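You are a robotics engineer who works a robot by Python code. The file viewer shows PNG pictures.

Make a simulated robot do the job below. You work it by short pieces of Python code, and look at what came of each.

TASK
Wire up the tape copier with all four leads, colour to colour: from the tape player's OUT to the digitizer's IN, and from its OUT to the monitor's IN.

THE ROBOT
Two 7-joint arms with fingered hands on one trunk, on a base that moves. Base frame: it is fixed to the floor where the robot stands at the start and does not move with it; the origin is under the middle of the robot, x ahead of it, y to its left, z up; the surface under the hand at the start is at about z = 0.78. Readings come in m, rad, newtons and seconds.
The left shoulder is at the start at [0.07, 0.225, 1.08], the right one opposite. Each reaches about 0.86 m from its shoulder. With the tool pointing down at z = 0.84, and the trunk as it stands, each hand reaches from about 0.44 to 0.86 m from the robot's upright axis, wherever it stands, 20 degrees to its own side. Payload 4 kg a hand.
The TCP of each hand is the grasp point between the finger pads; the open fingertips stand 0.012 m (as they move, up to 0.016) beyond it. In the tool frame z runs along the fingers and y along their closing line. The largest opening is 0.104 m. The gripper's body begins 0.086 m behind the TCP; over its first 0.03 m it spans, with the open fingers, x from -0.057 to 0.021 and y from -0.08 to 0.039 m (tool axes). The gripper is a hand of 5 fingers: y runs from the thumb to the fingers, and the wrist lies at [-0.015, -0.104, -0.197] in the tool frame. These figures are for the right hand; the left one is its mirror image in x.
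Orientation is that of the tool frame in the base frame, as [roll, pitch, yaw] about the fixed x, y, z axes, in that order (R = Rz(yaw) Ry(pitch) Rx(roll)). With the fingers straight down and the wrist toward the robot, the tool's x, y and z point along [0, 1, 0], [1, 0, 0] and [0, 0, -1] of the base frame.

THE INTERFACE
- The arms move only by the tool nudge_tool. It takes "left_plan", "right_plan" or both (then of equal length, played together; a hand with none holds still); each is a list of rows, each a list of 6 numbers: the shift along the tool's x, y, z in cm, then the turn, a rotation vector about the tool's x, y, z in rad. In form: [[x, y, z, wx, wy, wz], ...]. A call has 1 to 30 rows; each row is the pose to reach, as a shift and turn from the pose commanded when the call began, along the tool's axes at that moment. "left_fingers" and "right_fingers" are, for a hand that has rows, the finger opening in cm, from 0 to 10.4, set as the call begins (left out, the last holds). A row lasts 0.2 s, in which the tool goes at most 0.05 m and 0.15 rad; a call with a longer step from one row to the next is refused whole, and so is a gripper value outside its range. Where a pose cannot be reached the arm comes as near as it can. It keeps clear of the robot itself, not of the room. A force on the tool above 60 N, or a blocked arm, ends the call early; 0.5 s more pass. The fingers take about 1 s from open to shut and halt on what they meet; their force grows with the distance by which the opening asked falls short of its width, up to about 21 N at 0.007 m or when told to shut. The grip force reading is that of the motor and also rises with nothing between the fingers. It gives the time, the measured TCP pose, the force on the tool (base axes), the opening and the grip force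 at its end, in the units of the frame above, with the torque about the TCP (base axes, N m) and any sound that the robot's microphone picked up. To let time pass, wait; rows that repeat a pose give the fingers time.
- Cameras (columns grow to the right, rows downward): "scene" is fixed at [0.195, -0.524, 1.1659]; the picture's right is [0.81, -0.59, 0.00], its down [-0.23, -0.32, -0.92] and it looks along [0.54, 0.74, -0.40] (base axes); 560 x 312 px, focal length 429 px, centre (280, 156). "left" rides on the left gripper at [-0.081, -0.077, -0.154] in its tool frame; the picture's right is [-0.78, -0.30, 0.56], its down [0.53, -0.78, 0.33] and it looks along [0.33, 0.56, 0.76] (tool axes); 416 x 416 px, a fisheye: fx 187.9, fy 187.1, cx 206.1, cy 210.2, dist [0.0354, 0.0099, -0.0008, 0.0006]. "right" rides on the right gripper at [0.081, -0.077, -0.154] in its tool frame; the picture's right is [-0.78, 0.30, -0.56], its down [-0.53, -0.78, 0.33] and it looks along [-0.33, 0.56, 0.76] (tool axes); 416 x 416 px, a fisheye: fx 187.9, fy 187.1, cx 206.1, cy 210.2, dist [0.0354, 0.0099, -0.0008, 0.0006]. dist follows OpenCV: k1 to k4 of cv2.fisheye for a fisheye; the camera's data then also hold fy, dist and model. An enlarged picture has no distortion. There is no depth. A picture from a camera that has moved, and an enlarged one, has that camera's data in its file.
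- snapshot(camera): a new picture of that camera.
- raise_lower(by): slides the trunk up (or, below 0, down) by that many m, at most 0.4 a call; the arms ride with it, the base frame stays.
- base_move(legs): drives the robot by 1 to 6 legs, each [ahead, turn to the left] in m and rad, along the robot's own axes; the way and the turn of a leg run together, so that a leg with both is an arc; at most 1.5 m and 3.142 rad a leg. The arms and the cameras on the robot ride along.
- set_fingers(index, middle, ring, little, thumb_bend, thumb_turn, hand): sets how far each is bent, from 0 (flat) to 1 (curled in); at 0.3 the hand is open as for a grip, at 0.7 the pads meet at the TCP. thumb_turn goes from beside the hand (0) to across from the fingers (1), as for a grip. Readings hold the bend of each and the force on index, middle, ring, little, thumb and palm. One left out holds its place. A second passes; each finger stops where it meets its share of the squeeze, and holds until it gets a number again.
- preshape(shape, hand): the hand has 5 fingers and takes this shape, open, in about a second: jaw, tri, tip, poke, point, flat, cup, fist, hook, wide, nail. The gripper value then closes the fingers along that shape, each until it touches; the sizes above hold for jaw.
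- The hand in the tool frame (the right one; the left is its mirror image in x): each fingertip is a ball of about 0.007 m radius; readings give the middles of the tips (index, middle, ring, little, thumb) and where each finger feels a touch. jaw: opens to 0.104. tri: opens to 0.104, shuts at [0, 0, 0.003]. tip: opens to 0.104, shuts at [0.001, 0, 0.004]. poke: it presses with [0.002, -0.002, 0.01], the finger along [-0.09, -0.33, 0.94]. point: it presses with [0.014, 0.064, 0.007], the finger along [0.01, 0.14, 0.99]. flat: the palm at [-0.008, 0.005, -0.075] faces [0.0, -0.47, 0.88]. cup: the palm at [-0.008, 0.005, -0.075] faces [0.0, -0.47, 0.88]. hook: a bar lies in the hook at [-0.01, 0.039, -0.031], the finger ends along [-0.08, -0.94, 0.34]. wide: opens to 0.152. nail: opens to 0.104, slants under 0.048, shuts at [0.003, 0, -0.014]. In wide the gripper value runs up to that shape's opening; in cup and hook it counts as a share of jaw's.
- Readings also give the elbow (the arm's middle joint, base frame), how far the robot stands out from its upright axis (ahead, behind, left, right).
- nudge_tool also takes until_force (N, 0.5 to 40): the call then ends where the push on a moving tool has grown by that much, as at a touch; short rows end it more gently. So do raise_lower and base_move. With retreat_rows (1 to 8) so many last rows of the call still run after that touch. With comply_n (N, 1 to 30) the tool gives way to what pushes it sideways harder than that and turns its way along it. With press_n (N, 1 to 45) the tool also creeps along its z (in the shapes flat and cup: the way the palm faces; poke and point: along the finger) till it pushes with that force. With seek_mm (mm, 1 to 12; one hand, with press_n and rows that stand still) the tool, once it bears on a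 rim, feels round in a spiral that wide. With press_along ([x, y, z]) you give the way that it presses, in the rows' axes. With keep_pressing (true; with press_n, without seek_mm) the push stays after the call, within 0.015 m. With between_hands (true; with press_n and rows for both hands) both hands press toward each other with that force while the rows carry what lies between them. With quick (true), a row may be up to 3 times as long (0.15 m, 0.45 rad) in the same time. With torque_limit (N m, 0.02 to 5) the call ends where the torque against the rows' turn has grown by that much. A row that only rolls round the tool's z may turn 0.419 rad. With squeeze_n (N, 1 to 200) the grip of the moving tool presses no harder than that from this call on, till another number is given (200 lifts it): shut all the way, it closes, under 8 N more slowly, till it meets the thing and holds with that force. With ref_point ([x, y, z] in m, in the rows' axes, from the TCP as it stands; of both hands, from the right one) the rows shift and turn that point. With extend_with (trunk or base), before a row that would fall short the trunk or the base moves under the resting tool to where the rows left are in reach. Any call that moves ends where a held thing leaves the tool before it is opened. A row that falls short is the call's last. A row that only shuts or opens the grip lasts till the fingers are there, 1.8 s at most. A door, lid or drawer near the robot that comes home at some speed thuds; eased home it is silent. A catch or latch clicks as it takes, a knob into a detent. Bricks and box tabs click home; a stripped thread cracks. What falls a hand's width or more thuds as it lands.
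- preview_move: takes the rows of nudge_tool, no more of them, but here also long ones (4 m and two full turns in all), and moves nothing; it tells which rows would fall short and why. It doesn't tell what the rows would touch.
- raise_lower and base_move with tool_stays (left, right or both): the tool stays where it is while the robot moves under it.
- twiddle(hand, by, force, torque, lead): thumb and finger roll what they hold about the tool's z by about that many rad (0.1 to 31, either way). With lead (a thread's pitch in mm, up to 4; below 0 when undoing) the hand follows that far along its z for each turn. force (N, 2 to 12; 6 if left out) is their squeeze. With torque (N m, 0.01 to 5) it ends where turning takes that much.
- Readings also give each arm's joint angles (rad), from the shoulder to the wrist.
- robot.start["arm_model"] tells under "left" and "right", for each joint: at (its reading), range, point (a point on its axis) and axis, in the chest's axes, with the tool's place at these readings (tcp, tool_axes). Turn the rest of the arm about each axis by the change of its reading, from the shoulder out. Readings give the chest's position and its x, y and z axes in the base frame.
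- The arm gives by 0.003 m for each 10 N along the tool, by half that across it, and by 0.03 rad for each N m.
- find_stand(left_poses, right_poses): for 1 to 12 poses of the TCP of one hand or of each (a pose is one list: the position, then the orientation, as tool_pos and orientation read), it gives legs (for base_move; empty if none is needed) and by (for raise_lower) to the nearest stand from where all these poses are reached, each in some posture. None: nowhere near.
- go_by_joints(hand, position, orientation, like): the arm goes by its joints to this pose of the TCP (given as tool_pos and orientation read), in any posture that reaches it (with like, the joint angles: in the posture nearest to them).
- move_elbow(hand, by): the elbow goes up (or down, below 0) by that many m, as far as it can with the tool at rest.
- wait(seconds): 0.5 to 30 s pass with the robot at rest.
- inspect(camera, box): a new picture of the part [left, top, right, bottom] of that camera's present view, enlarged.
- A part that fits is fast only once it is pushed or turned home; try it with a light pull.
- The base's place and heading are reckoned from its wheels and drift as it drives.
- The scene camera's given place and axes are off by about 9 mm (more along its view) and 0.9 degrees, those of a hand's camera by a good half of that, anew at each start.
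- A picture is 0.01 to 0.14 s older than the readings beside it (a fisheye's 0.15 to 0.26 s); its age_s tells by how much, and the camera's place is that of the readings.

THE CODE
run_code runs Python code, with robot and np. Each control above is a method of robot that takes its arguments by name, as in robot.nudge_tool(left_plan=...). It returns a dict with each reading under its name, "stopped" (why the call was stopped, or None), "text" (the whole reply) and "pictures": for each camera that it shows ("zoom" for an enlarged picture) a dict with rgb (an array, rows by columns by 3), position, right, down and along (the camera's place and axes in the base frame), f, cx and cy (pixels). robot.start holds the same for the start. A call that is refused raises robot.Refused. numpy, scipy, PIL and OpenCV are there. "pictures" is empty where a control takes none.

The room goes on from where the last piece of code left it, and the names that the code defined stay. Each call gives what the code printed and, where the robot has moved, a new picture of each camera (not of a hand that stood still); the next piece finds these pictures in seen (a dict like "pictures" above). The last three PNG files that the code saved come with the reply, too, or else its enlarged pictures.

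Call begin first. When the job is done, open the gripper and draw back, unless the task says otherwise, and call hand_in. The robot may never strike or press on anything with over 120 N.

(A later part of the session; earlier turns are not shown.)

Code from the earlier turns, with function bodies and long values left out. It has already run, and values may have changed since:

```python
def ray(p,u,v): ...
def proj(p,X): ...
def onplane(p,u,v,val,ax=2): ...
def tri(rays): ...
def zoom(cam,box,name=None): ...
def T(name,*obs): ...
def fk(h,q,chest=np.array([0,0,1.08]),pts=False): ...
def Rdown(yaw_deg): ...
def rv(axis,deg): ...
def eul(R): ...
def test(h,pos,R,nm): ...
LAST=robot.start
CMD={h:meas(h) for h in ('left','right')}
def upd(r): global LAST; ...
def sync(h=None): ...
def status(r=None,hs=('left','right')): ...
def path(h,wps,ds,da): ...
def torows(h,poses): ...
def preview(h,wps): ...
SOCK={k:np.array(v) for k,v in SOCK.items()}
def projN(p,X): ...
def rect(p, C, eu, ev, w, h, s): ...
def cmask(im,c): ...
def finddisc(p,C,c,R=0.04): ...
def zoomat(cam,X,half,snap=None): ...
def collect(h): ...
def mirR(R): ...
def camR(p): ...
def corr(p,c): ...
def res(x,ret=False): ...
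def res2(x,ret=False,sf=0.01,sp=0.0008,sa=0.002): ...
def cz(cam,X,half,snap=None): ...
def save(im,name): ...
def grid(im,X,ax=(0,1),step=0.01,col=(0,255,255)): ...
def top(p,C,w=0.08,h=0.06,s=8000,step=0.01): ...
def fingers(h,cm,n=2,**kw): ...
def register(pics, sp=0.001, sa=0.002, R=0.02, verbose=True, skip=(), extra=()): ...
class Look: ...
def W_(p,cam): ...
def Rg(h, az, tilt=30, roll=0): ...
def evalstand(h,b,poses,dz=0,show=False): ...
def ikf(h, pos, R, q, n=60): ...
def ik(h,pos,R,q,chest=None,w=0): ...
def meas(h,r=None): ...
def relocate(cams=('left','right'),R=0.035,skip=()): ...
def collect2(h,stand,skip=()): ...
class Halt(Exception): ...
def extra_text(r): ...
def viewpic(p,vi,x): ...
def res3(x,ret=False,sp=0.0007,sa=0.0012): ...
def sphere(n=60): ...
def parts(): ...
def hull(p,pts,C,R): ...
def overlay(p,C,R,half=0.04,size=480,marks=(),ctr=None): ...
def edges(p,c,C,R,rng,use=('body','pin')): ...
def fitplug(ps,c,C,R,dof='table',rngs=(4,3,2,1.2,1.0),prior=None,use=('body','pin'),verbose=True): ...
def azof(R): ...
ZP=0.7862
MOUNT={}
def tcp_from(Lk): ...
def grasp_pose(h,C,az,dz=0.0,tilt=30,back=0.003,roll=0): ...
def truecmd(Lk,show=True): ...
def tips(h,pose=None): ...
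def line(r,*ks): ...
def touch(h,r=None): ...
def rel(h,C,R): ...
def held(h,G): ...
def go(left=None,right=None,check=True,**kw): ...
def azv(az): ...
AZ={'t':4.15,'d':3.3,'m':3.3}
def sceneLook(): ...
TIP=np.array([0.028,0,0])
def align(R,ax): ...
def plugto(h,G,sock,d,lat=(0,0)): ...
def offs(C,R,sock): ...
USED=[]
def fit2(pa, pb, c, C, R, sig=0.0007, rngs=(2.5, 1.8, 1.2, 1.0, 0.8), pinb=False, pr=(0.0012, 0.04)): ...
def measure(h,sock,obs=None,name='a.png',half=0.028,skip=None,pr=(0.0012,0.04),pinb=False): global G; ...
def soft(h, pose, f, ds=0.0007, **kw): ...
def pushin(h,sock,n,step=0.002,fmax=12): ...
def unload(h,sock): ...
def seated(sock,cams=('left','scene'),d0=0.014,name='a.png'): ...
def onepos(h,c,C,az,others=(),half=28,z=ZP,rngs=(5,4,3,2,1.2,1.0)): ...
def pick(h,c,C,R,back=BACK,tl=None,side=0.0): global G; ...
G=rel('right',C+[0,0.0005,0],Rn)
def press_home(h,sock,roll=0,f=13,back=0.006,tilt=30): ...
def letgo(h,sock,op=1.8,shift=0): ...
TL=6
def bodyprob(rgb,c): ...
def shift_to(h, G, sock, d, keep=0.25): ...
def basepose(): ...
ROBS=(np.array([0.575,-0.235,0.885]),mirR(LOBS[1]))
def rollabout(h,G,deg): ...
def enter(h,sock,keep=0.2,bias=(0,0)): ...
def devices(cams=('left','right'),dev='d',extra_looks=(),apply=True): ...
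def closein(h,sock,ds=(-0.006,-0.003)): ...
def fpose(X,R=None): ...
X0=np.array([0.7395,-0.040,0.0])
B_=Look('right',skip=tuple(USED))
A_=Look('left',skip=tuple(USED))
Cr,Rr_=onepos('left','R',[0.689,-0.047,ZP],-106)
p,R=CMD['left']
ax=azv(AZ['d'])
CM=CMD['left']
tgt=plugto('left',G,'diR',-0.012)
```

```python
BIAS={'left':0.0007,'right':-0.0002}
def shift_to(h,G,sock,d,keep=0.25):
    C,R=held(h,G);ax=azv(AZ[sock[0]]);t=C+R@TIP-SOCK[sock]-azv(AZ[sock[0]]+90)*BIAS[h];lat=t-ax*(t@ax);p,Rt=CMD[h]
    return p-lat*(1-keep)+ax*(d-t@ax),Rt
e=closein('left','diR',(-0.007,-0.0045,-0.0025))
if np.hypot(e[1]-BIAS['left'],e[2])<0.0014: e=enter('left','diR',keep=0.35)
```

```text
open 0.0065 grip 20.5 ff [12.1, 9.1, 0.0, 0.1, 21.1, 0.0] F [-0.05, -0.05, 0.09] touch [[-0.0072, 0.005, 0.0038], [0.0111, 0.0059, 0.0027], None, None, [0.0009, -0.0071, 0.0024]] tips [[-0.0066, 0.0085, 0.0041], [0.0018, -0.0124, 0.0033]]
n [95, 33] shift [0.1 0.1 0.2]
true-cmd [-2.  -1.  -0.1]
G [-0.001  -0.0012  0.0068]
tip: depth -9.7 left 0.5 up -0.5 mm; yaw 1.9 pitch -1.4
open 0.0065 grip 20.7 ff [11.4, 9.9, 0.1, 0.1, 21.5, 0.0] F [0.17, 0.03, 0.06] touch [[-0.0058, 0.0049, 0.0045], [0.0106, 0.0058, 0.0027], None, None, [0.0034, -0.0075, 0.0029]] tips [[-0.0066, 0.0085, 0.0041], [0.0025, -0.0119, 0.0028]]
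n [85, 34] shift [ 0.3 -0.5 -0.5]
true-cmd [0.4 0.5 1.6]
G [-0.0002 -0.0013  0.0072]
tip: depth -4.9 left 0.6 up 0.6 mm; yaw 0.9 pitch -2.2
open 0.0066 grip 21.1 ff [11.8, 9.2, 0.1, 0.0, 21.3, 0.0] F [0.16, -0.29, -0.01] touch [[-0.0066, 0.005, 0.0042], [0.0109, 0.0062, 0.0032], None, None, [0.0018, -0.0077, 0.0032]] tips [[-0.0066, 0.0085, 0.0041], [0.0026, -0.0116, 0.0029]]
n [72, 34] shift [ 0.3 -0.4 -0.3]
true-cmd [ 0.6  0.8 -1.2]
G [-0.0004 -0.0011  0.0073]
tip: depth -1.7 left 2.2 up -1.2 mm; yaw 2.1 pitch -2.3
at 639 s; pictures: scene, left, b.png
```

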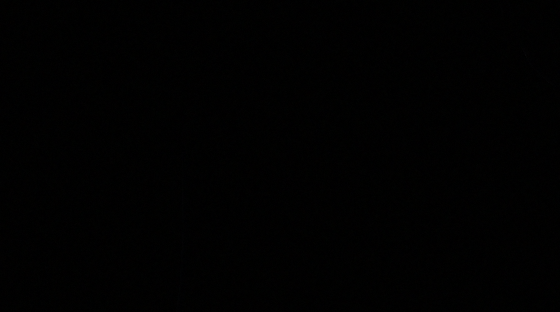

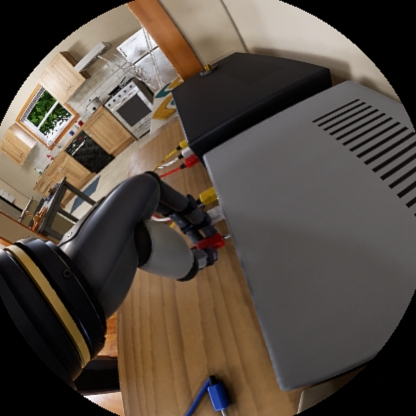

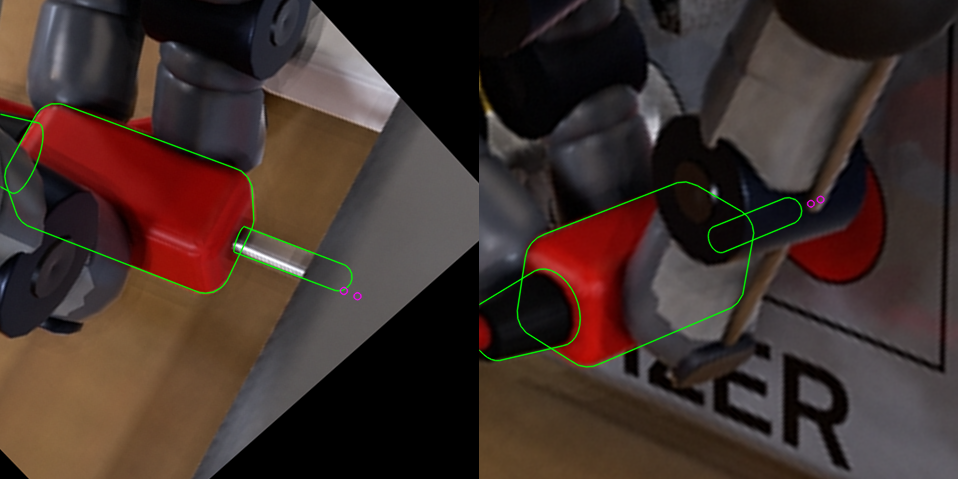

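```python
def servo(h,sock,n=4,tol=0.0008,d=-0.002):
    for i in range(n):
        go(**{h:shift_to(h,G,sock,d,0.4)},ds=0.001,hold=2,quiet=True,check=False)
        upd(robot.wait(seconds=0.5))
        e=measure(h,sock,pr=(0.0015,0.06),skip=[sock],name='b.png')
        if np.hypot(e[1]-BIAS[h],e[2])<tol: break
    return e
e=servo('left','diR')
if np.hypot(e[1]-BIAS['left'],e[2])<0.0012: e=enter('left','diR',keep=0.6)
```

```text
n [72, 34] shift [0.2 0.  0.2]
true-cmd [ 1.1 -0.2  0.5]
G [-0.0006 -0.0016  0.0067]
tip: depth -0.7 left 0.4 up 0.6 mm; yaw 1.8 pitch -2.1
STOPPED: stopped in row 10 (left hand): the force on the tool changed by as much as was asked; the commanded pose now lies on the row's line, as far along as the tool got
left pos [0.7162 0.0643 0.8317] d_cmd mm [-5.6  0.6  0.1] ang [0.1 0.  0.1] F [-2.4, 0.1, -0.5] open 0.0058 q [ 1.36  0.6  -1.76  1.18  0.97 -1.82  2.56]
[]
open 0.0058 grip 20.5 ff [11.5, 9.1, 0.0, 0.0, 20.5, 0.0] F [-2.4, 0.1, -0.5] touch [[-0.0085, 0.0039, 0.0039], [0.011, 0.0048, 0.0029], None, None, [0.0009, -0.0074, 0.0029]] tips [[-0.0095, 0.0087, 0.0038], [0.0009, -0.0131, 0.0028]]
open 0.0058 grip 21.0 ff [11.8, 8.9, 0.0, 0.0, 20.5, 0.1] F [-2.89, -0.12, -0.02] touch [[-0.0089, 0.0035, 0.0037], [0.011, 0.0044, 0.0034], None, None, [0.0002, -0.0087, 0.0033]] tips [[-0.0095, 0.0087, 0.0038], [0.0009, -0.0131, 0.0028]]
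n [58, 34] shift [ 0.2 -0.2 -0.1]
true-cmd [-0.1 -1.5 -0. ]
G [-0.0017 -0.0019  0.007 ]
tip: depth 0.3 left -0.1 up 0.1 mm; yaw 2.2 pitch -2.4
at 647 s; pictures: scene, b.png, a.png
```

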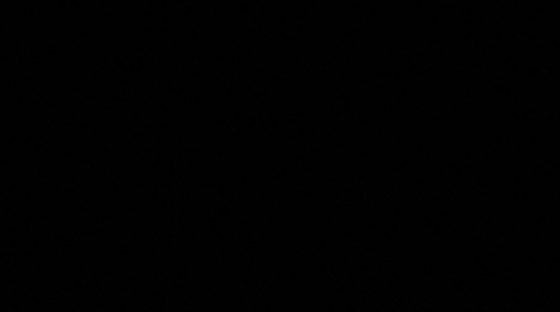

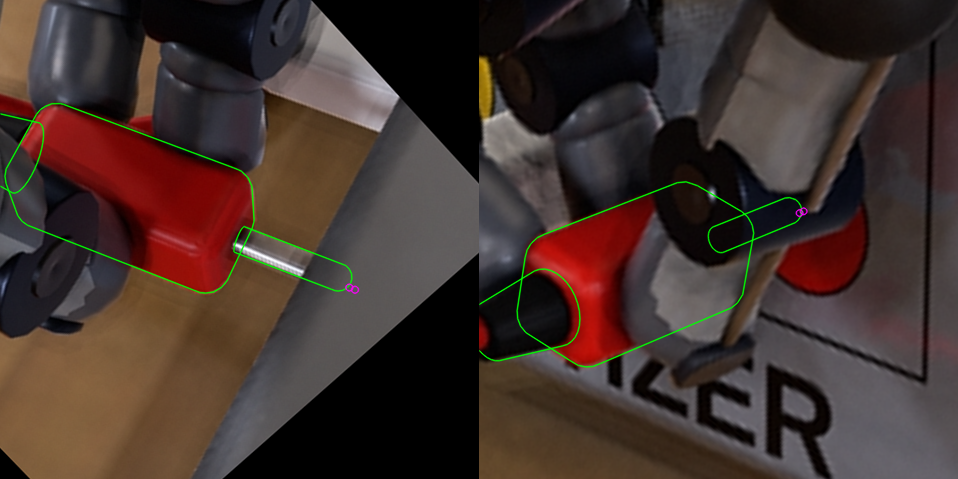

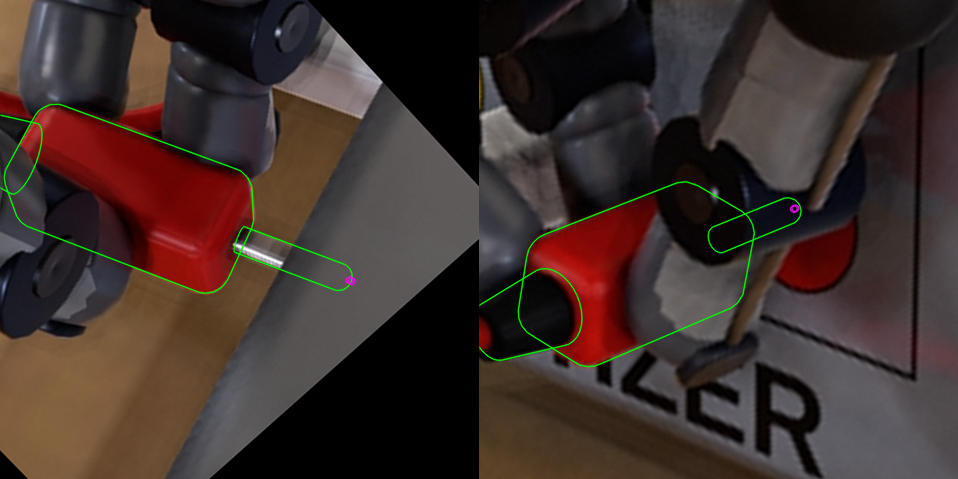

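```python
p,R=CMD['left'];ax=azv(AZ['d']);sd=azv(AZ['d']+90)
go(left=[(p-ax*0.003,R),(p-ax*0.003+sd*0.0011,R)],ds=0.001,hold=2,quiet=True,check=False);touch('left')
upd(robot.wait(seconds=0.5))
e=measure('left','diR',pr=(0.0015,0.04),skip=['diR'],name='b.png')
p,R=CMD['left'];corr_=sd*np.clip(0.0012-e[1],-0.001,0.001)*0.6+np.array([0,0,(-0.0003-e[2])*0.6])
go(left=(p+corr_,R),hold=1,quiet=True,check=False)
p,R=CMD['left'];soft('left',(p+ax*(0.005-e[0]),R),4.5)
upd(robot.wait(seconds=0.5));touch('left')
e=measure('left','diR',pr=(0.0015,0.04),skip=['diR'])
```

```text
open 0.0055 grip 21.2 ff [11.2, 8.9, 0.0, 0.0, 20.2, 0.0] F [0.01, -0.65, -0.52] touch [[-0.0084, 0.0039, 0.0041], [0.0101, 0.0048, 0.0031], None, None, [0.001, -0.0076, 0.0034]] tips [[-0.0077, 0.0093, 0.0043], [0.0009, -0.0131, 0.0028]]
n [70, 34] shift [ 0.1 -0.1 -0.1]
true-cmd [ 1.  -1.   0.2]
G [-0.0019 -0.0019  0.0072]
tip: depth -1.5 left -0.1 up -0.1 mm; yaw 2.0 pitch -3.0
left pos [0.721  0.0662 0.8324] d_cmd mm [0.5 2.5 0.6] ang [-0.   0.1  0.1] F [-2.1, 0.1, -0.1] open 0.0048 q [ 1.36  0.59 -1.76  1.16  0.97 -1.82  2.55]
open 0.0048 grip 21.1 ff [11.2, 8.6, 0.1, 0.1, 19.4, 0.0] F [-2.1, 0.1, -0.1] touch [[-0.0078, 0.005, 0.0047], [0.0083, 0.0064, 0.0036], None, None, [0.0003, -0.0074, 0.003]] tips [[-0.0079, 0.0087, 0.0056], [0.0001, -0.0139, 0.0029]]
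open 0.0048 grip 21.5 ff [11.4, 8.4, 0.1, 0.1, 19.3, 0.0] F [-3.22, 0.58, -0.5] touch [[-0.0083, 0.0038, 0.0038], [0.008, 0.0059, 0.0029], None, None, [-0.0006, -0.0085, 0.0033]] tips [[-0.0079, 0.0087, 0.0056], [0.0001, -0.0139, 0.0029]]
n [47, 35] shift [-0.1  0.2  0.1]
true-cmd [ 0.6  1.2 -0.5]
G [-0.0017 -0.0013  0.0075]
tip: depth 5.5 left 1.7 up -1.6 mm; yaw 1.0 pitch -4.2
at 655 s; pictures: scene, left, b.png, a.png
```

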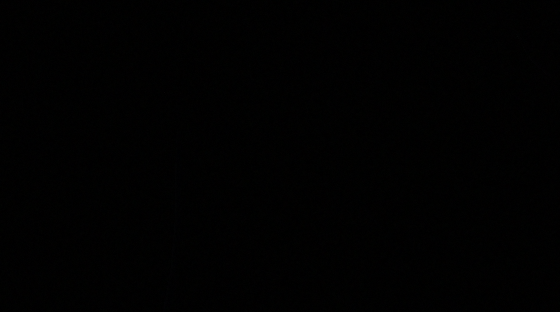

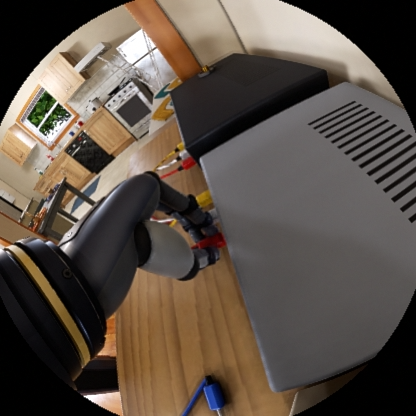

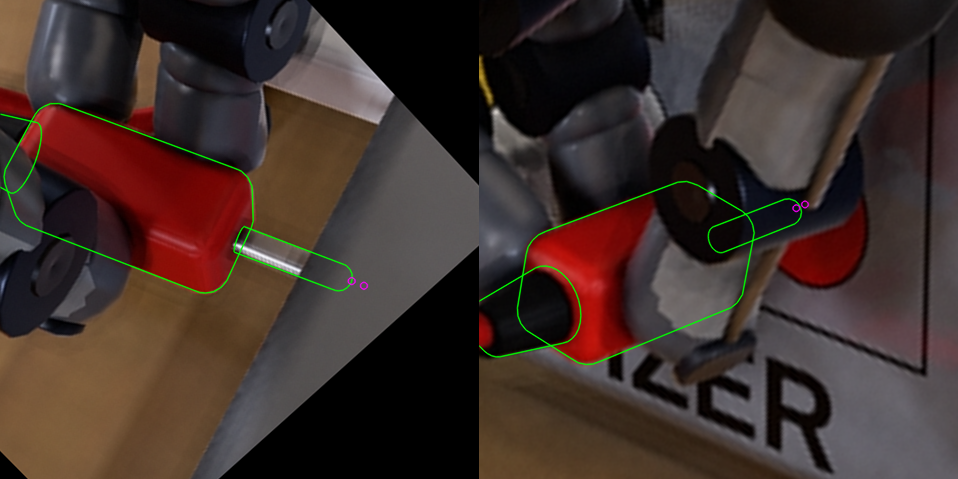

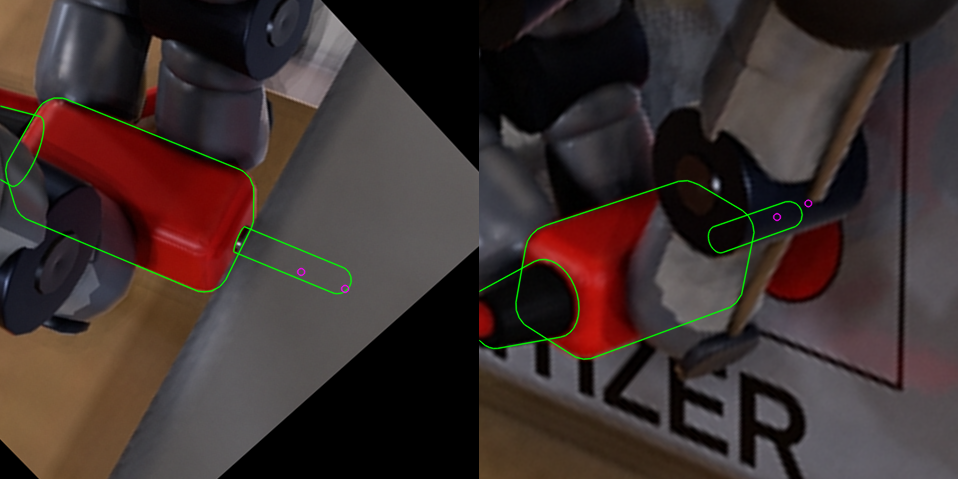

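```python
p,R=CMD['left'];go(left=(p+[0,0,-0.001],R),hold=3,quiet=True,check=False)
pushin('left','diR',5,fmax=11.5)
pushin('left','diR',8,step=0.0012,fmax=12.5)
letgo('left','diR',op=1.8,shift=-0.001)
USED.append('diR')
go(left=([0.56,0.04,0.92],Rg('left',-35,20)),quiet=True);upd(robot.wait(seconds=0.7))
devices(apply=False)
e=seated('diR',cams=('right','left'))
```

```text
adv 0.8 F [-2.6 -0.3 -0.3] ff [11.2, 9.4, 0.0, 0.0, 21.6, 0.0] touch [[-0.008, 0.0048, 0.0041], [0.0081, 0.0058, 0.0037], [-0.0002, -0.009, 0.0024]]
adv 2.3 F [-3.2 -1.  -1. ] ff [10.8, 9.4, 0.0, 0.0, 21.6, 0.0] touch [[-0.0084, 0.0043, 0.0035], [0.0085, 0.0061, 0.0036], [-0.0002, -0.0067, 0.003]]
adv 3.9 F [-6.5 -0.1 -0.4] ff [12.5, 9.6, 0.0, 0.0, 21.8, 0.0] touch [[-0.0091, 0.0056, 0.0039], [0.0111, 0.0066, 0.0031], [0.0005, -0.0077, 0.0035]]
adv 5.1 F [-7.7 -0.5 -0.1] ff [11.7, 9.9, 0.1, 0.0, 22.2, 0.1] touch [[-0.0092, 0.0052, 0.0038], [0.011, 0.0068, 0.002], [0.0015, -0.0081, 0.0026]]
adv 5.7 F [-9.3 -1.  -0.3] ff [11.1, 10.1, 0.0, 0.1, 22.2, 0.0] touch [[-0.009, 0.0046, 0.0038], [0.0111, 0.0051, 0.0038], [0.0009, -0.0087, 0.0022]]
adv -0.2 F [-10.6  -1.   -0.2] ff [11.4, 10.0, 0.0, 0.1, 22.1, 0.0] touch [[-0.0091, 0.0058, 0.0039], [0.0112, 0.006, 0.0022], [0.0008, -0.0078, 0.003]]
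adv 2.1 F [-7.8 -0.2 -1. ] ff [11.5, 9.1, 0.0, 0.1, 20.6, 0.1] touch [[-0.0083, 0.0058, 0.004], [0.0093, 0.0064, 0.0039], [0.0014, -0.0077, 0.0026]]
adv 2.5 F [-9.9 -0.6 -1.5] ff [11.2, 8.6, 0.0, 0.1, 20.7, 0.0] touch [[-0.0075, 0.005, 0.0043], [0.0089, 0.006, 0.0025], [0.0013, -0.009, 0.003]]
adv 4.1 F [-10.2  -1.6  -0.5] ff [11.4, 8.6, 0.0, 0.1, 20.9, 0.0] touch [[-0.0075, 0.0058, 0.0036], [0.0093, 0.0066, 0.0029], [0.0018, -0.008, 0.0025]]
adv 4.2 F [-11.1  -1.6  -0.1] ff [11.9, 8.6, 0.0, 0.0, 21.5, 0.0] touch [[-0.0072, 0.0055, 0.0041], [0.0085, 0.0059, 0.0037], [0.0011, -0.0077, 0.0029]]
adv 5.4 F [-16.4  -0.7  -0. ] ff [13.4, 8.8, 0.0, 0.1, 21.2, 0.0] touch [[-0.0079, 0.0052, 0.0034], [0.0095, 0.0053, 0.0019], [0.0003, -0.0086, 0.0039]]
[-13.8, 0.14, 0.14] [-10.98, 0.26, -0.27] [-7.26, 0.38, -0.4] [-5.44, -0.47, -0.09] [-3.43, 0.49, -1.64] [-2.4, -0.18, -0.56] 
open 0.0191 grip 0.0 ff [0.0, 3.3, 0.0, 0.0, 0.0, 0.0] F [-0.58, -1.51, 0.93] touch [None, [0.0094, 0.0269, 0.0047], None, None, None] tips [[-0.0084, 0.0161, 0.004], [-0.0002, -0.0179, 0.0032]]
left pos [0.6805 0.0647 0.9112] d_cmd mm [ 1.6  2.5 -0.9] ang [-0.2 -0.   0. ] F [0.6, -0.5, -0.2] open 0.0184 q [ 1.58  0.72 -1.86  1.48  1.13 -1.95  2.66]
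[(0, 'tiY'), (0, 'tiW'), (0, 'tiR'), (0, 'doB'), (0, 'miB'), (0, 'moB'), (1, 'doB')]
shift mm [ 0.0548 -0.194 ] turn deg 0.01806565179645335 sd [2.5038 0.1941] 1.5593104337418668 rms 0.014156694837211407
tip: depth 14.2 left 0.1 up 0.0 mm; yaw 0.6 pitch 0.1
roll 5.6
at 686 s; pictures: scene, left, a.png
```

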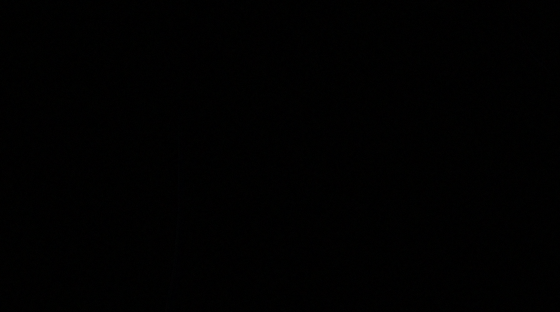

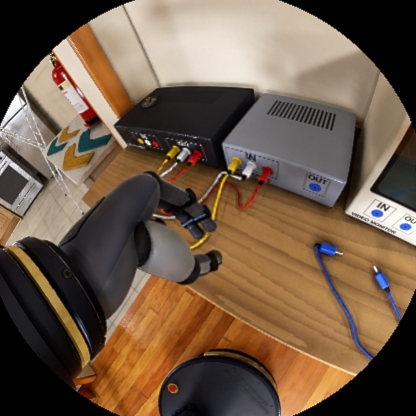

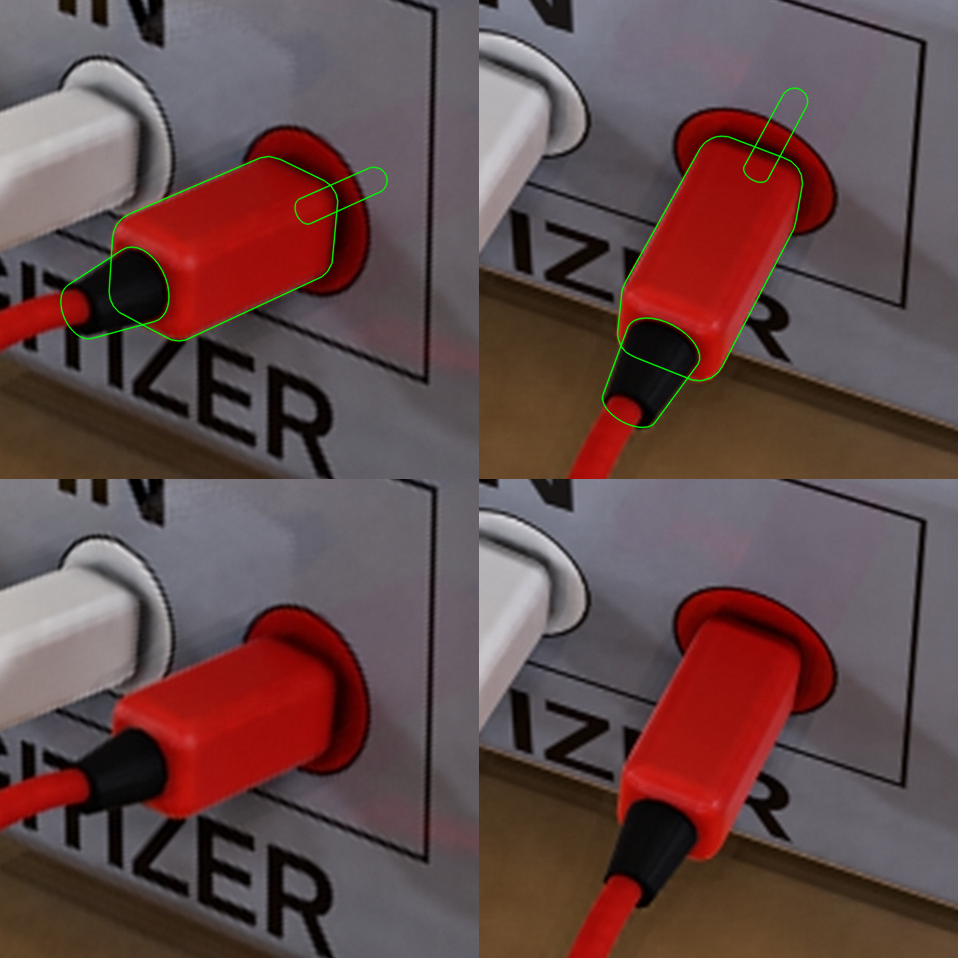

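```python
ROBS2=(np.array([0.555,-0.34,0.90]),ROBS[1])
go(right=ROBS2,quiet=True)
go(left=([0.60,-0.03,0.89],Rg('left',-70,TL)),quiet=True)
upd(robot.wait(seconds=0.6))
Cb,Rb=onepos('left','B',[0.677,-0.09,ZP],-82)
A_=Look('left',skip=tuple(USED))
save(top(A_.z([0.64,-0.16,ZP],80),[0.64,-0.17,0.783],0.36,0.26,2600,0.02),'b.png')
```

```text
reg ['doB', 'miB', 'moB'] before 1.04 after 0.04 mm [ 0.6 -0.4  0.4] [ 0.01 -0.05 -0.03]
true-cmd [ 2.2  1.2 -0.5] [-0.13  0.09 -0.05]
plug B [ 0.6746 -0.0894  0.7862] az -81.1 el 0.0 roll 0.0 n 131 med 0.09 bias -0.01 inl 0.98
reg ['doB', 'miB', 'moB'] before 1.04 after 0.04 mm [ 0.6 -0.4  0.4] [ 0.01 -0.05 -0.03]
at 690 s; pictures: scene, right, left, a.png, b.png
```

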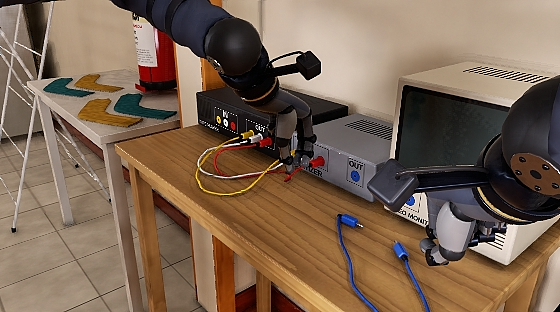

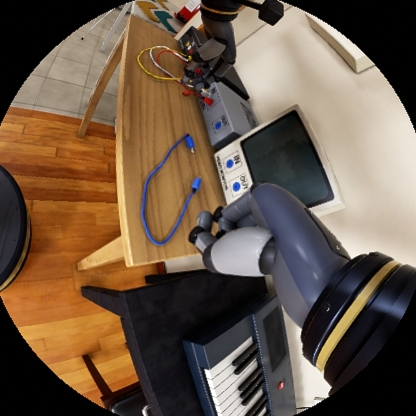

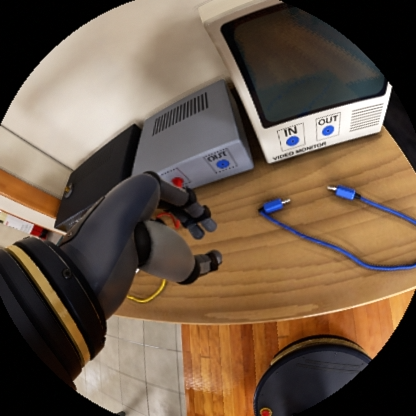

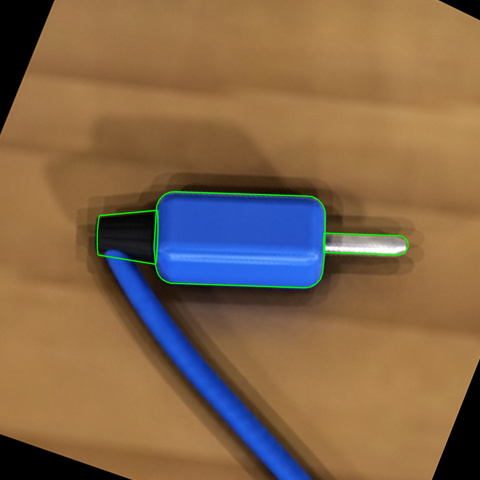

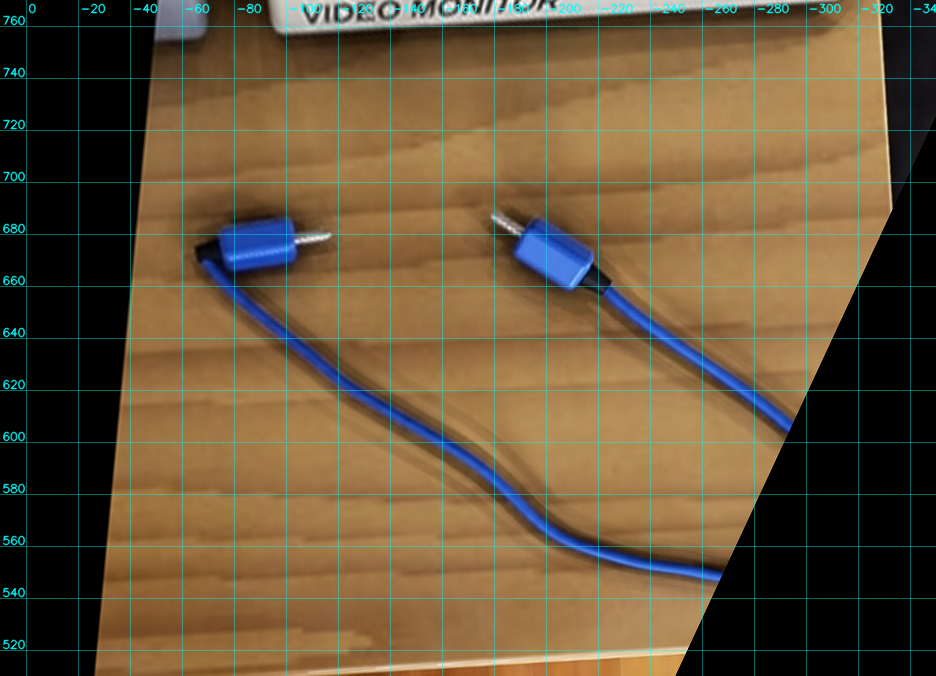

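```python
fingers('left',2.6,3);fingers('left',2.0,4);print(LAST['left_fingertips'])
az=azof(Rb);sdv=azv(az+90)*0.0012
go(left=grasp_pose('left',Cb+sdv,az,0.035,TL,0.003),ds=0.012,quiet=True)
go(left=grasp_pose('left',Cb+sdv,az,0.016,TL,0.003),ds=0.005,until_force=4,hold=1,quiet=True)
upd(robot.wait(seconds=0.5))
Cb,Rb=onepos('left','B',Cb,az,rngs=(3,2,1.2,1.0));az=azof(Rb)
for dz in (0.009,0.007,0.0055,0.004,0.003,0.002,0.001):
    go(left=grasp_pose('left',Cb+sdv,az,dz,TL,0.003),ds=0.003,hold=3,quiet=True,check=False);print(dz,LAST['left_tool_pos'][2],LAST['left_mean force'],LAST.get('left_touch'))
    if LAST['left_mean force'][2]>0.9: break
B_=Look('right',skip=tuple(USED));A_=Look('left',skip=tuple(USED));tp=tips('left')
save(np.hstack([overlay(x_.z(Cb,30),Cb,Rb,0.04,marks=[(tp[i],0.007) for i in (0,1,4)]) for x_ in (A_,B_)]),'a.png')
```

```text
[[-0.009, 0.0167, 0.0043], [0.0072, 0.0171, 0.0036], [0.0248, -0.0069, -0.0546], [0.0358, -0.0078, -0.0619], [-0.0001, -0.0175, 0.0024]]
reg ['miB', 'moB'] before 0.74 after 0.02 mm [ 0.1  0.3 -0.8] [0.02 0.03 0.01]
true-cmd [-1.3  0.  -0.2] [-0.33  0.21  0.08]
plug B [ 0.6747 -0.0892  0.7862] az -81.1 el 0.0 roll 0.0 n 102 med 0.10 bias 0.05 inl 0.86
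0.009 0.7995 [0.01, -0.01, 0.0] None
0.007 0.7966 [-0.17, 0.05, 0.17] None
0.0055 0.7958 [0.13, -0.18, 0.11] None
0.004 0.7929 [0.31, -0.05, 0.13] None
0.003 0.7925 [-0.16, 0.34, 0.7] [None, [0.013, 0.0144, 0.012], None, None, None]
0.002 0.793 [0.72, 0.63, 1.69] [None, [0.0131, 0.015, 0.0109], None, None, None]
reg ['miB', 'moB', 'tiR', 'tiW', 'tiY'] before 1.21 after 0.06 mm [ 0.1 -0.7 -0.5] [-0.01  0.04  0.01]
reg ['miB', 'moB'] before 0.23 after 0.01 mm [-0.2  0.1 -0.1] [ 0.01  0.01 -0.01]
at 702 s; pictures: scene, left, a.png
```

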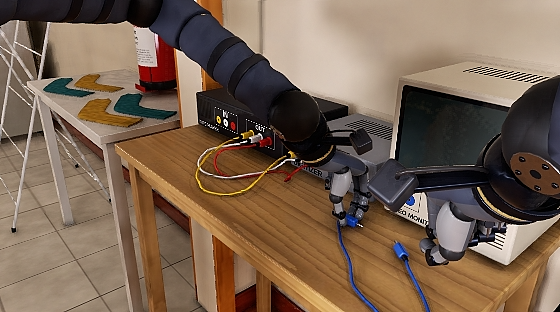

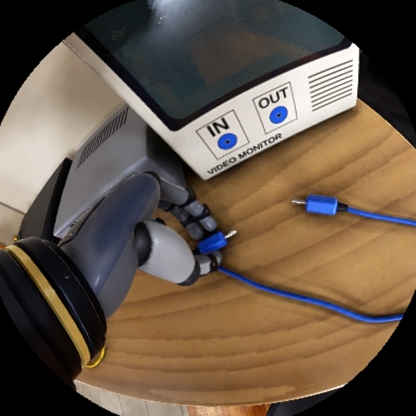

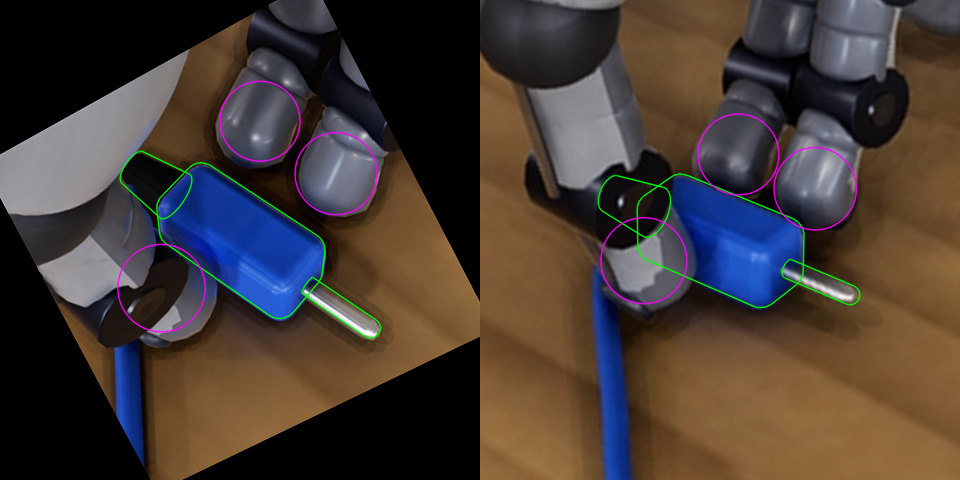

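```python
fingers('left',0,6,squeeze_n=6);touch('left');fingers('left',0,5,squeeze_n=200);touch('left')
Lk=Look('left',skip=tuple(USED),verbose=False);truecmd(Lk);pa=Lk.z(Cb,30);C2,R2=fitplug([pa],'B',Cb,Rb);G=rel('left',C2,R2);print('G',G[0])
p,R=CMD['left']
r=go(left=(p+[-0.003,0.002,0.015],R),ds=0.004,hold=1,quiet=True);touch('left')
ax=azv(AZ['d'])
r=go(left=[(p+[-0.03,0.02,0.05],R),([0.625,-0.045,0.845],Rg('left',-40,TL,-8)),(SOCK['doB']-ax*0.11+[0,-0.002,0.012],Rg('left',AZ['d'],TL,-20))],ds=0.025,da=0.1);touch('left')
upd(robot.wait(seconds=0.5))
e=measure('left','doB',pr=(0.002,0.1))
for d in (-0.012,0.018):
    p,R=plugto('left',G,'doB',d);print(d,'cam',p+R@MOUNT['left'][0],'wrist',p+R@[0.015,-0.104,-0.197])
preview('left',plugto('left',G,'doB',0.022))
```

```text
open 0.0106 grip 6.1 ff [2.6, 4.6, 0.0, 0.0, 5.3, 0.1] F [0.94, 0.23, 2.96] touch [[-0.0091, 0.0064, 0.0037], [0.0102, 0.0064, 0.0064], None, None, [0.0003, -0.007, 0.0035]] tips [[-0.0079, 0.0104, 0.0043], [0.0003, -0.0133, 0.0017]]
open 0.0086 grip 21.0 ff [9.0, 12.7, 0.0, 0.0, 19.9, 0.0] F [0.39, 0.38, 2.38] touch [[-0.0084, 0.0057, 0.0033], [0.0088, 0.0054, 0.0041], None, None, [0.0003, -0.0071, 0.0028]] tips [[-0.0084, 0.0105, 0.0029], [0.0004, -0.0124, 0.0013]]
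true-cmd [-0.4 -0.8 -0.5] [ 0.22 -0.24 -0.24]
plug B [ 0.6755 -0.089   0.7862] az -79.3 el 0.0 roll 0.0 n 96 med 0.14 bias 0.09 inl 0.80
G [-0.0023 -0.0011  0.0057]
open 0.0088 grip 21.1 ff [9.0, 10.6, 0.0, 0.0, 19.6, 0.1] F [-0.2, -0.3, -0.3] touch [[-0.0085, 0.0061, 0.0034], [0.0089, 0.0062, 0.0028], None, None, [-0.0004, -0.0068, 0.002]] tips [[-0.0084, 0.0105, 0.0029], [0.0004, -0.0124, 0.0013]]
left pos [ 0.6419 -0.0317  0.8347] d_cmd mm [ 1.1  1.7 -0.7] ang [-0.   0.3  0.3] F [0.5, -0.2, -0.6] open 0.0088 q [ 1.45  0.8  -1.77  1.64  1.27 -1.54  2.81]
open 0.0088 grip 21.1 ff [8.9, 10.6, 0.1, 0.1, 19.6, 0.0] F [0.5, -0.2, -0.6] touch [[-0.0088, 0.0062, 0.003], [0.0099, 0.0061, 0.0029], None, None, [-0.0006, -0.0072, 0.0024]] tips [[-0.0084, 0.0105, 0.0029], [0.0004, -0.0124, 0.0013]]
n [97, 47] shift [ 0.3 -0.2 -0.1]
true-cmd [ 1.2  1.4 -0. ]
G [-0.0019 -0.0006  0.0066]
tip: depth -78.3 left -2.4 up 5.9 mm; yaw 2.0 pitch -0.6
-0.012 cam [ 0.7702 -0.0415  1.0077] wrist [ 0.6723 -0.0574  1.0472]
0.018 cam [ 0.8001 -0.04    1.0077] wrist [ 0.7022 -0.0559  1.0472]
every row is in reach
left fingertips at the last pose, as now bent (base frame): [[0.731, -0.009, 0.825], [0.713, -0.01, 0.823], [0.69, -0.001, 0.889], [0.677, -0.002, 0.894], [0.722, -0.03, 0.832]]
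at 711 s; pictures: scene, left, a.png
```

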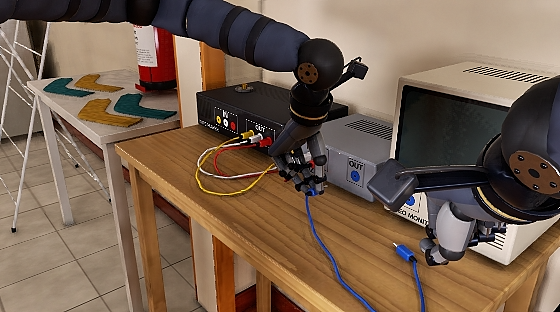

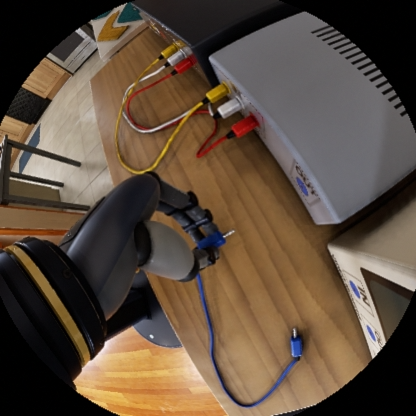

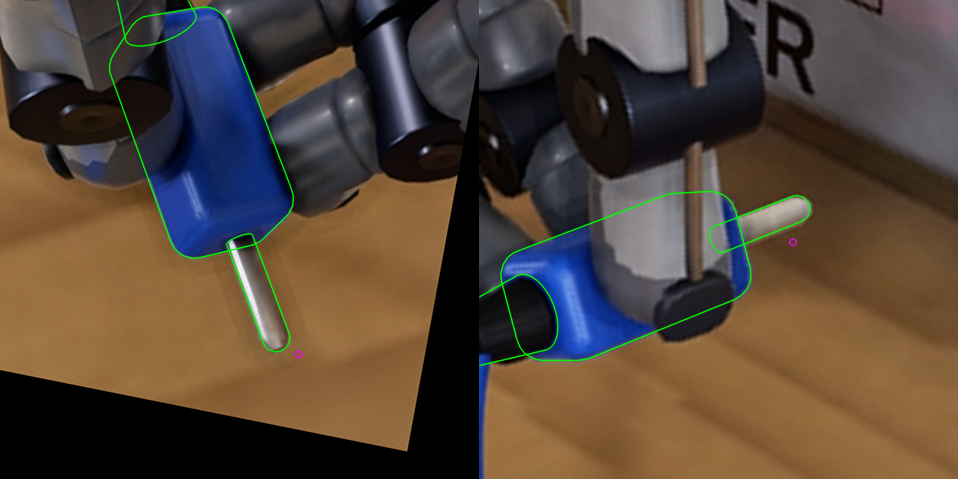

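```python
r=go(left=plugto('left',G,'doB',-0.014),ds=0.005,until_force=4,hold=1);touch('left')
upd(robot.wait(seconds=0.5))
e=measure('left','doB',pr=(0.002,0.1))
Sc=sceneLook();save(Sc.z([0.76,-0.05,1.0],80)['rgb'],'b.png')
```

```text
left pos [ 0.7058 -0.0268  0.8298] d_cmd mm [-0.3 -1.5  0.6] ang [ 0.5 -0.2 -0.1] F [-0.4, -0.7, -0.7] open 0.009 q [ 1.43  0.7  -1.74  1.36  1.26 -1.49  2.6 ]
open 0.009 grip 21.4 ff [9.4, 10.3, 0.1, 0.0, 19.5, 0.0] F [-0.4, -0.7, -0.7] touch [[-0.0085, 0.0057, 0.0024], [0.0092, 0.0067, 0.0034], None, None, [0.0003, -0.0067, 0.0028]] tips [[-0.0085, 0.0108, 0.0031], [0.0004, -0.0124, 0.0013]]
n [99, 41] shift [-0.1  0.2  0.1]
true-cmd [-0.5 -1.2  0.9]
G [-0.0018 -0.0005  0.0068]
tip: depth -14.6 left -1.1 up 0.7 mm; yaw -0.0 pitch 0.2
at 714 s; pictures: scene, left, a.png, b.png
```

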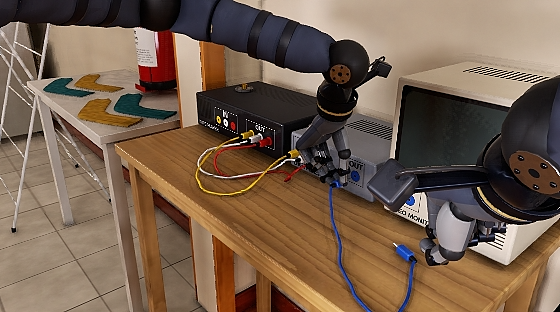

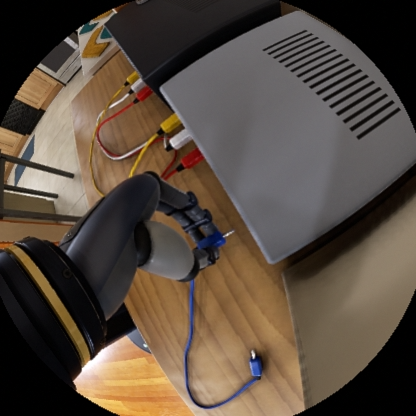

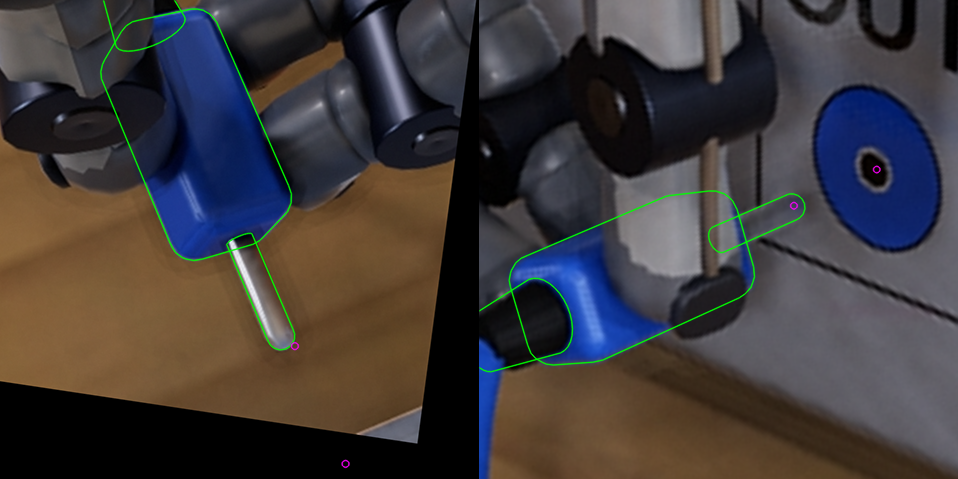

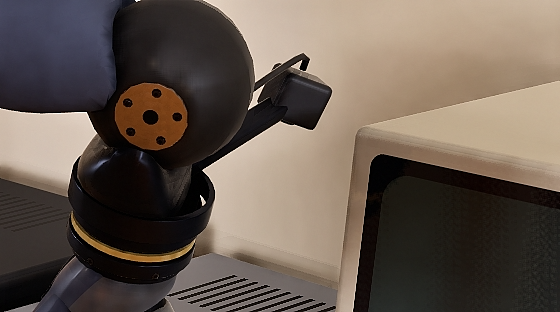

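```python
BIAS['left']=0.0008
e=closein('left','doB',(-0.008,-0.004))
e=servo('left','doB',d=-0.0025)
if np.hypot(e[1]-BIAS['left'],e[2])<0.0012: e=enter('left','doB',keep=0.5)
```

```text
open 0.009 grip 20.6 ff [9.3, 10.3, 0.0, 0.0, 19.5, 0.1] F [-0.12, -0.01, 0.0] touch [[-0.0075, 0.0056, 0.0031], [0.0086, 0.0058, 0.0033], None, None, [0.0005, -0.0075, 0.0019]] tips [[-0.0085, 0.0108, 0.0031], [0.0004, -0.0124, 0.0013]]
n [99, 40] shift [-0.1  0.2  0.1]
true-cmd [ 0.7 -0.  -0.5]
G [-0.0019 -0.0006  0.0068]
tip: depth -7.2 left -0.0 up -0.3 mm; yaw -0.3 pitch 0.0
open 0.009 grip 20.1 ff [9.2, 10.3, 0.0, 0.0, 19.5, 0.0] F [0.04, 0.16, -0.22] touch [[-0.0078, 0.0061, 0.0031], [0.0079, 0.0062, 0.0029], None, None, [0.0, -0.0069, 0.0016]] tips [[-0.0085, 0.0108, 0.0031], [0.0004, -0.0124, 0.0013]]
n [93, 40] shift [-0.3  0.4  0.1]
true-cmd [0.1 0.6 0.5]
G [-0.0018 -0.0005  0.0068]
tip: depth -4.0 left 1.3 up 0.3 mm; yaw 0.0 pitch -0.2
n [85, 39] shift [-0.1  0.2  0.1]
true-cmd [ 0.3 -0.3 -0.6]
G [-0.0019 -0.0006  0.0067]
tip: depth -2.2 left 0.7 up -0.2 mm; yaw 0.0 pitch 0.1
left pos [ 0.7242 -0.0227  0.8297] d_cmd mm [-0.8  0.9  0.6] ang [0.1 0.2 0.1] F [-2.4, 0.1, -1.0] open 0.0085 q [ 1.42  0.67 -1.73  1.26  1.26 -1.48  2.53]
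open 0.0085 grip 20.9 ff [9.3, 9.7, 0.1, 0.0, 18.3, 0.0] F [-2.4, 0.1, -1.0] touch [[-0.0076, 0.006, 0.0034], [0.0083, 0.0063, 0.0034], None, None, [0.0013, -0.0068, 0.0017]] tips [[-0.0085, 0.0108, 0.0031], [0.0007, -0.0116, 0.0015]]
open 0.0085 grip 21.4 ff [9.6, 9.7, 0.1, 0.0, 18.2, 0.1] F [-1.94, 0.63, -1.18] touch [[-0.0077, 0.0061, 0.0026], [0.0088, 0.0054, 0.0032], None, None, [0.001, -0.0066, 0.0018]] tips [[-0.0085, 0.0108, 0.0031], [0.0007, -0.0116, 0.0015]]
n [59, 34] shift [-0.2  0.2  0. ]
true-cmd [-0.6  0.1  0.7]
G [-0.0014 -0.0004  0.0069]
tip: depth 3.9 left 0.7 up 0.0 mm; yaw -0.7 pitch -0.5
at 723 s; pictures: scene, left, b.png, a.png
```

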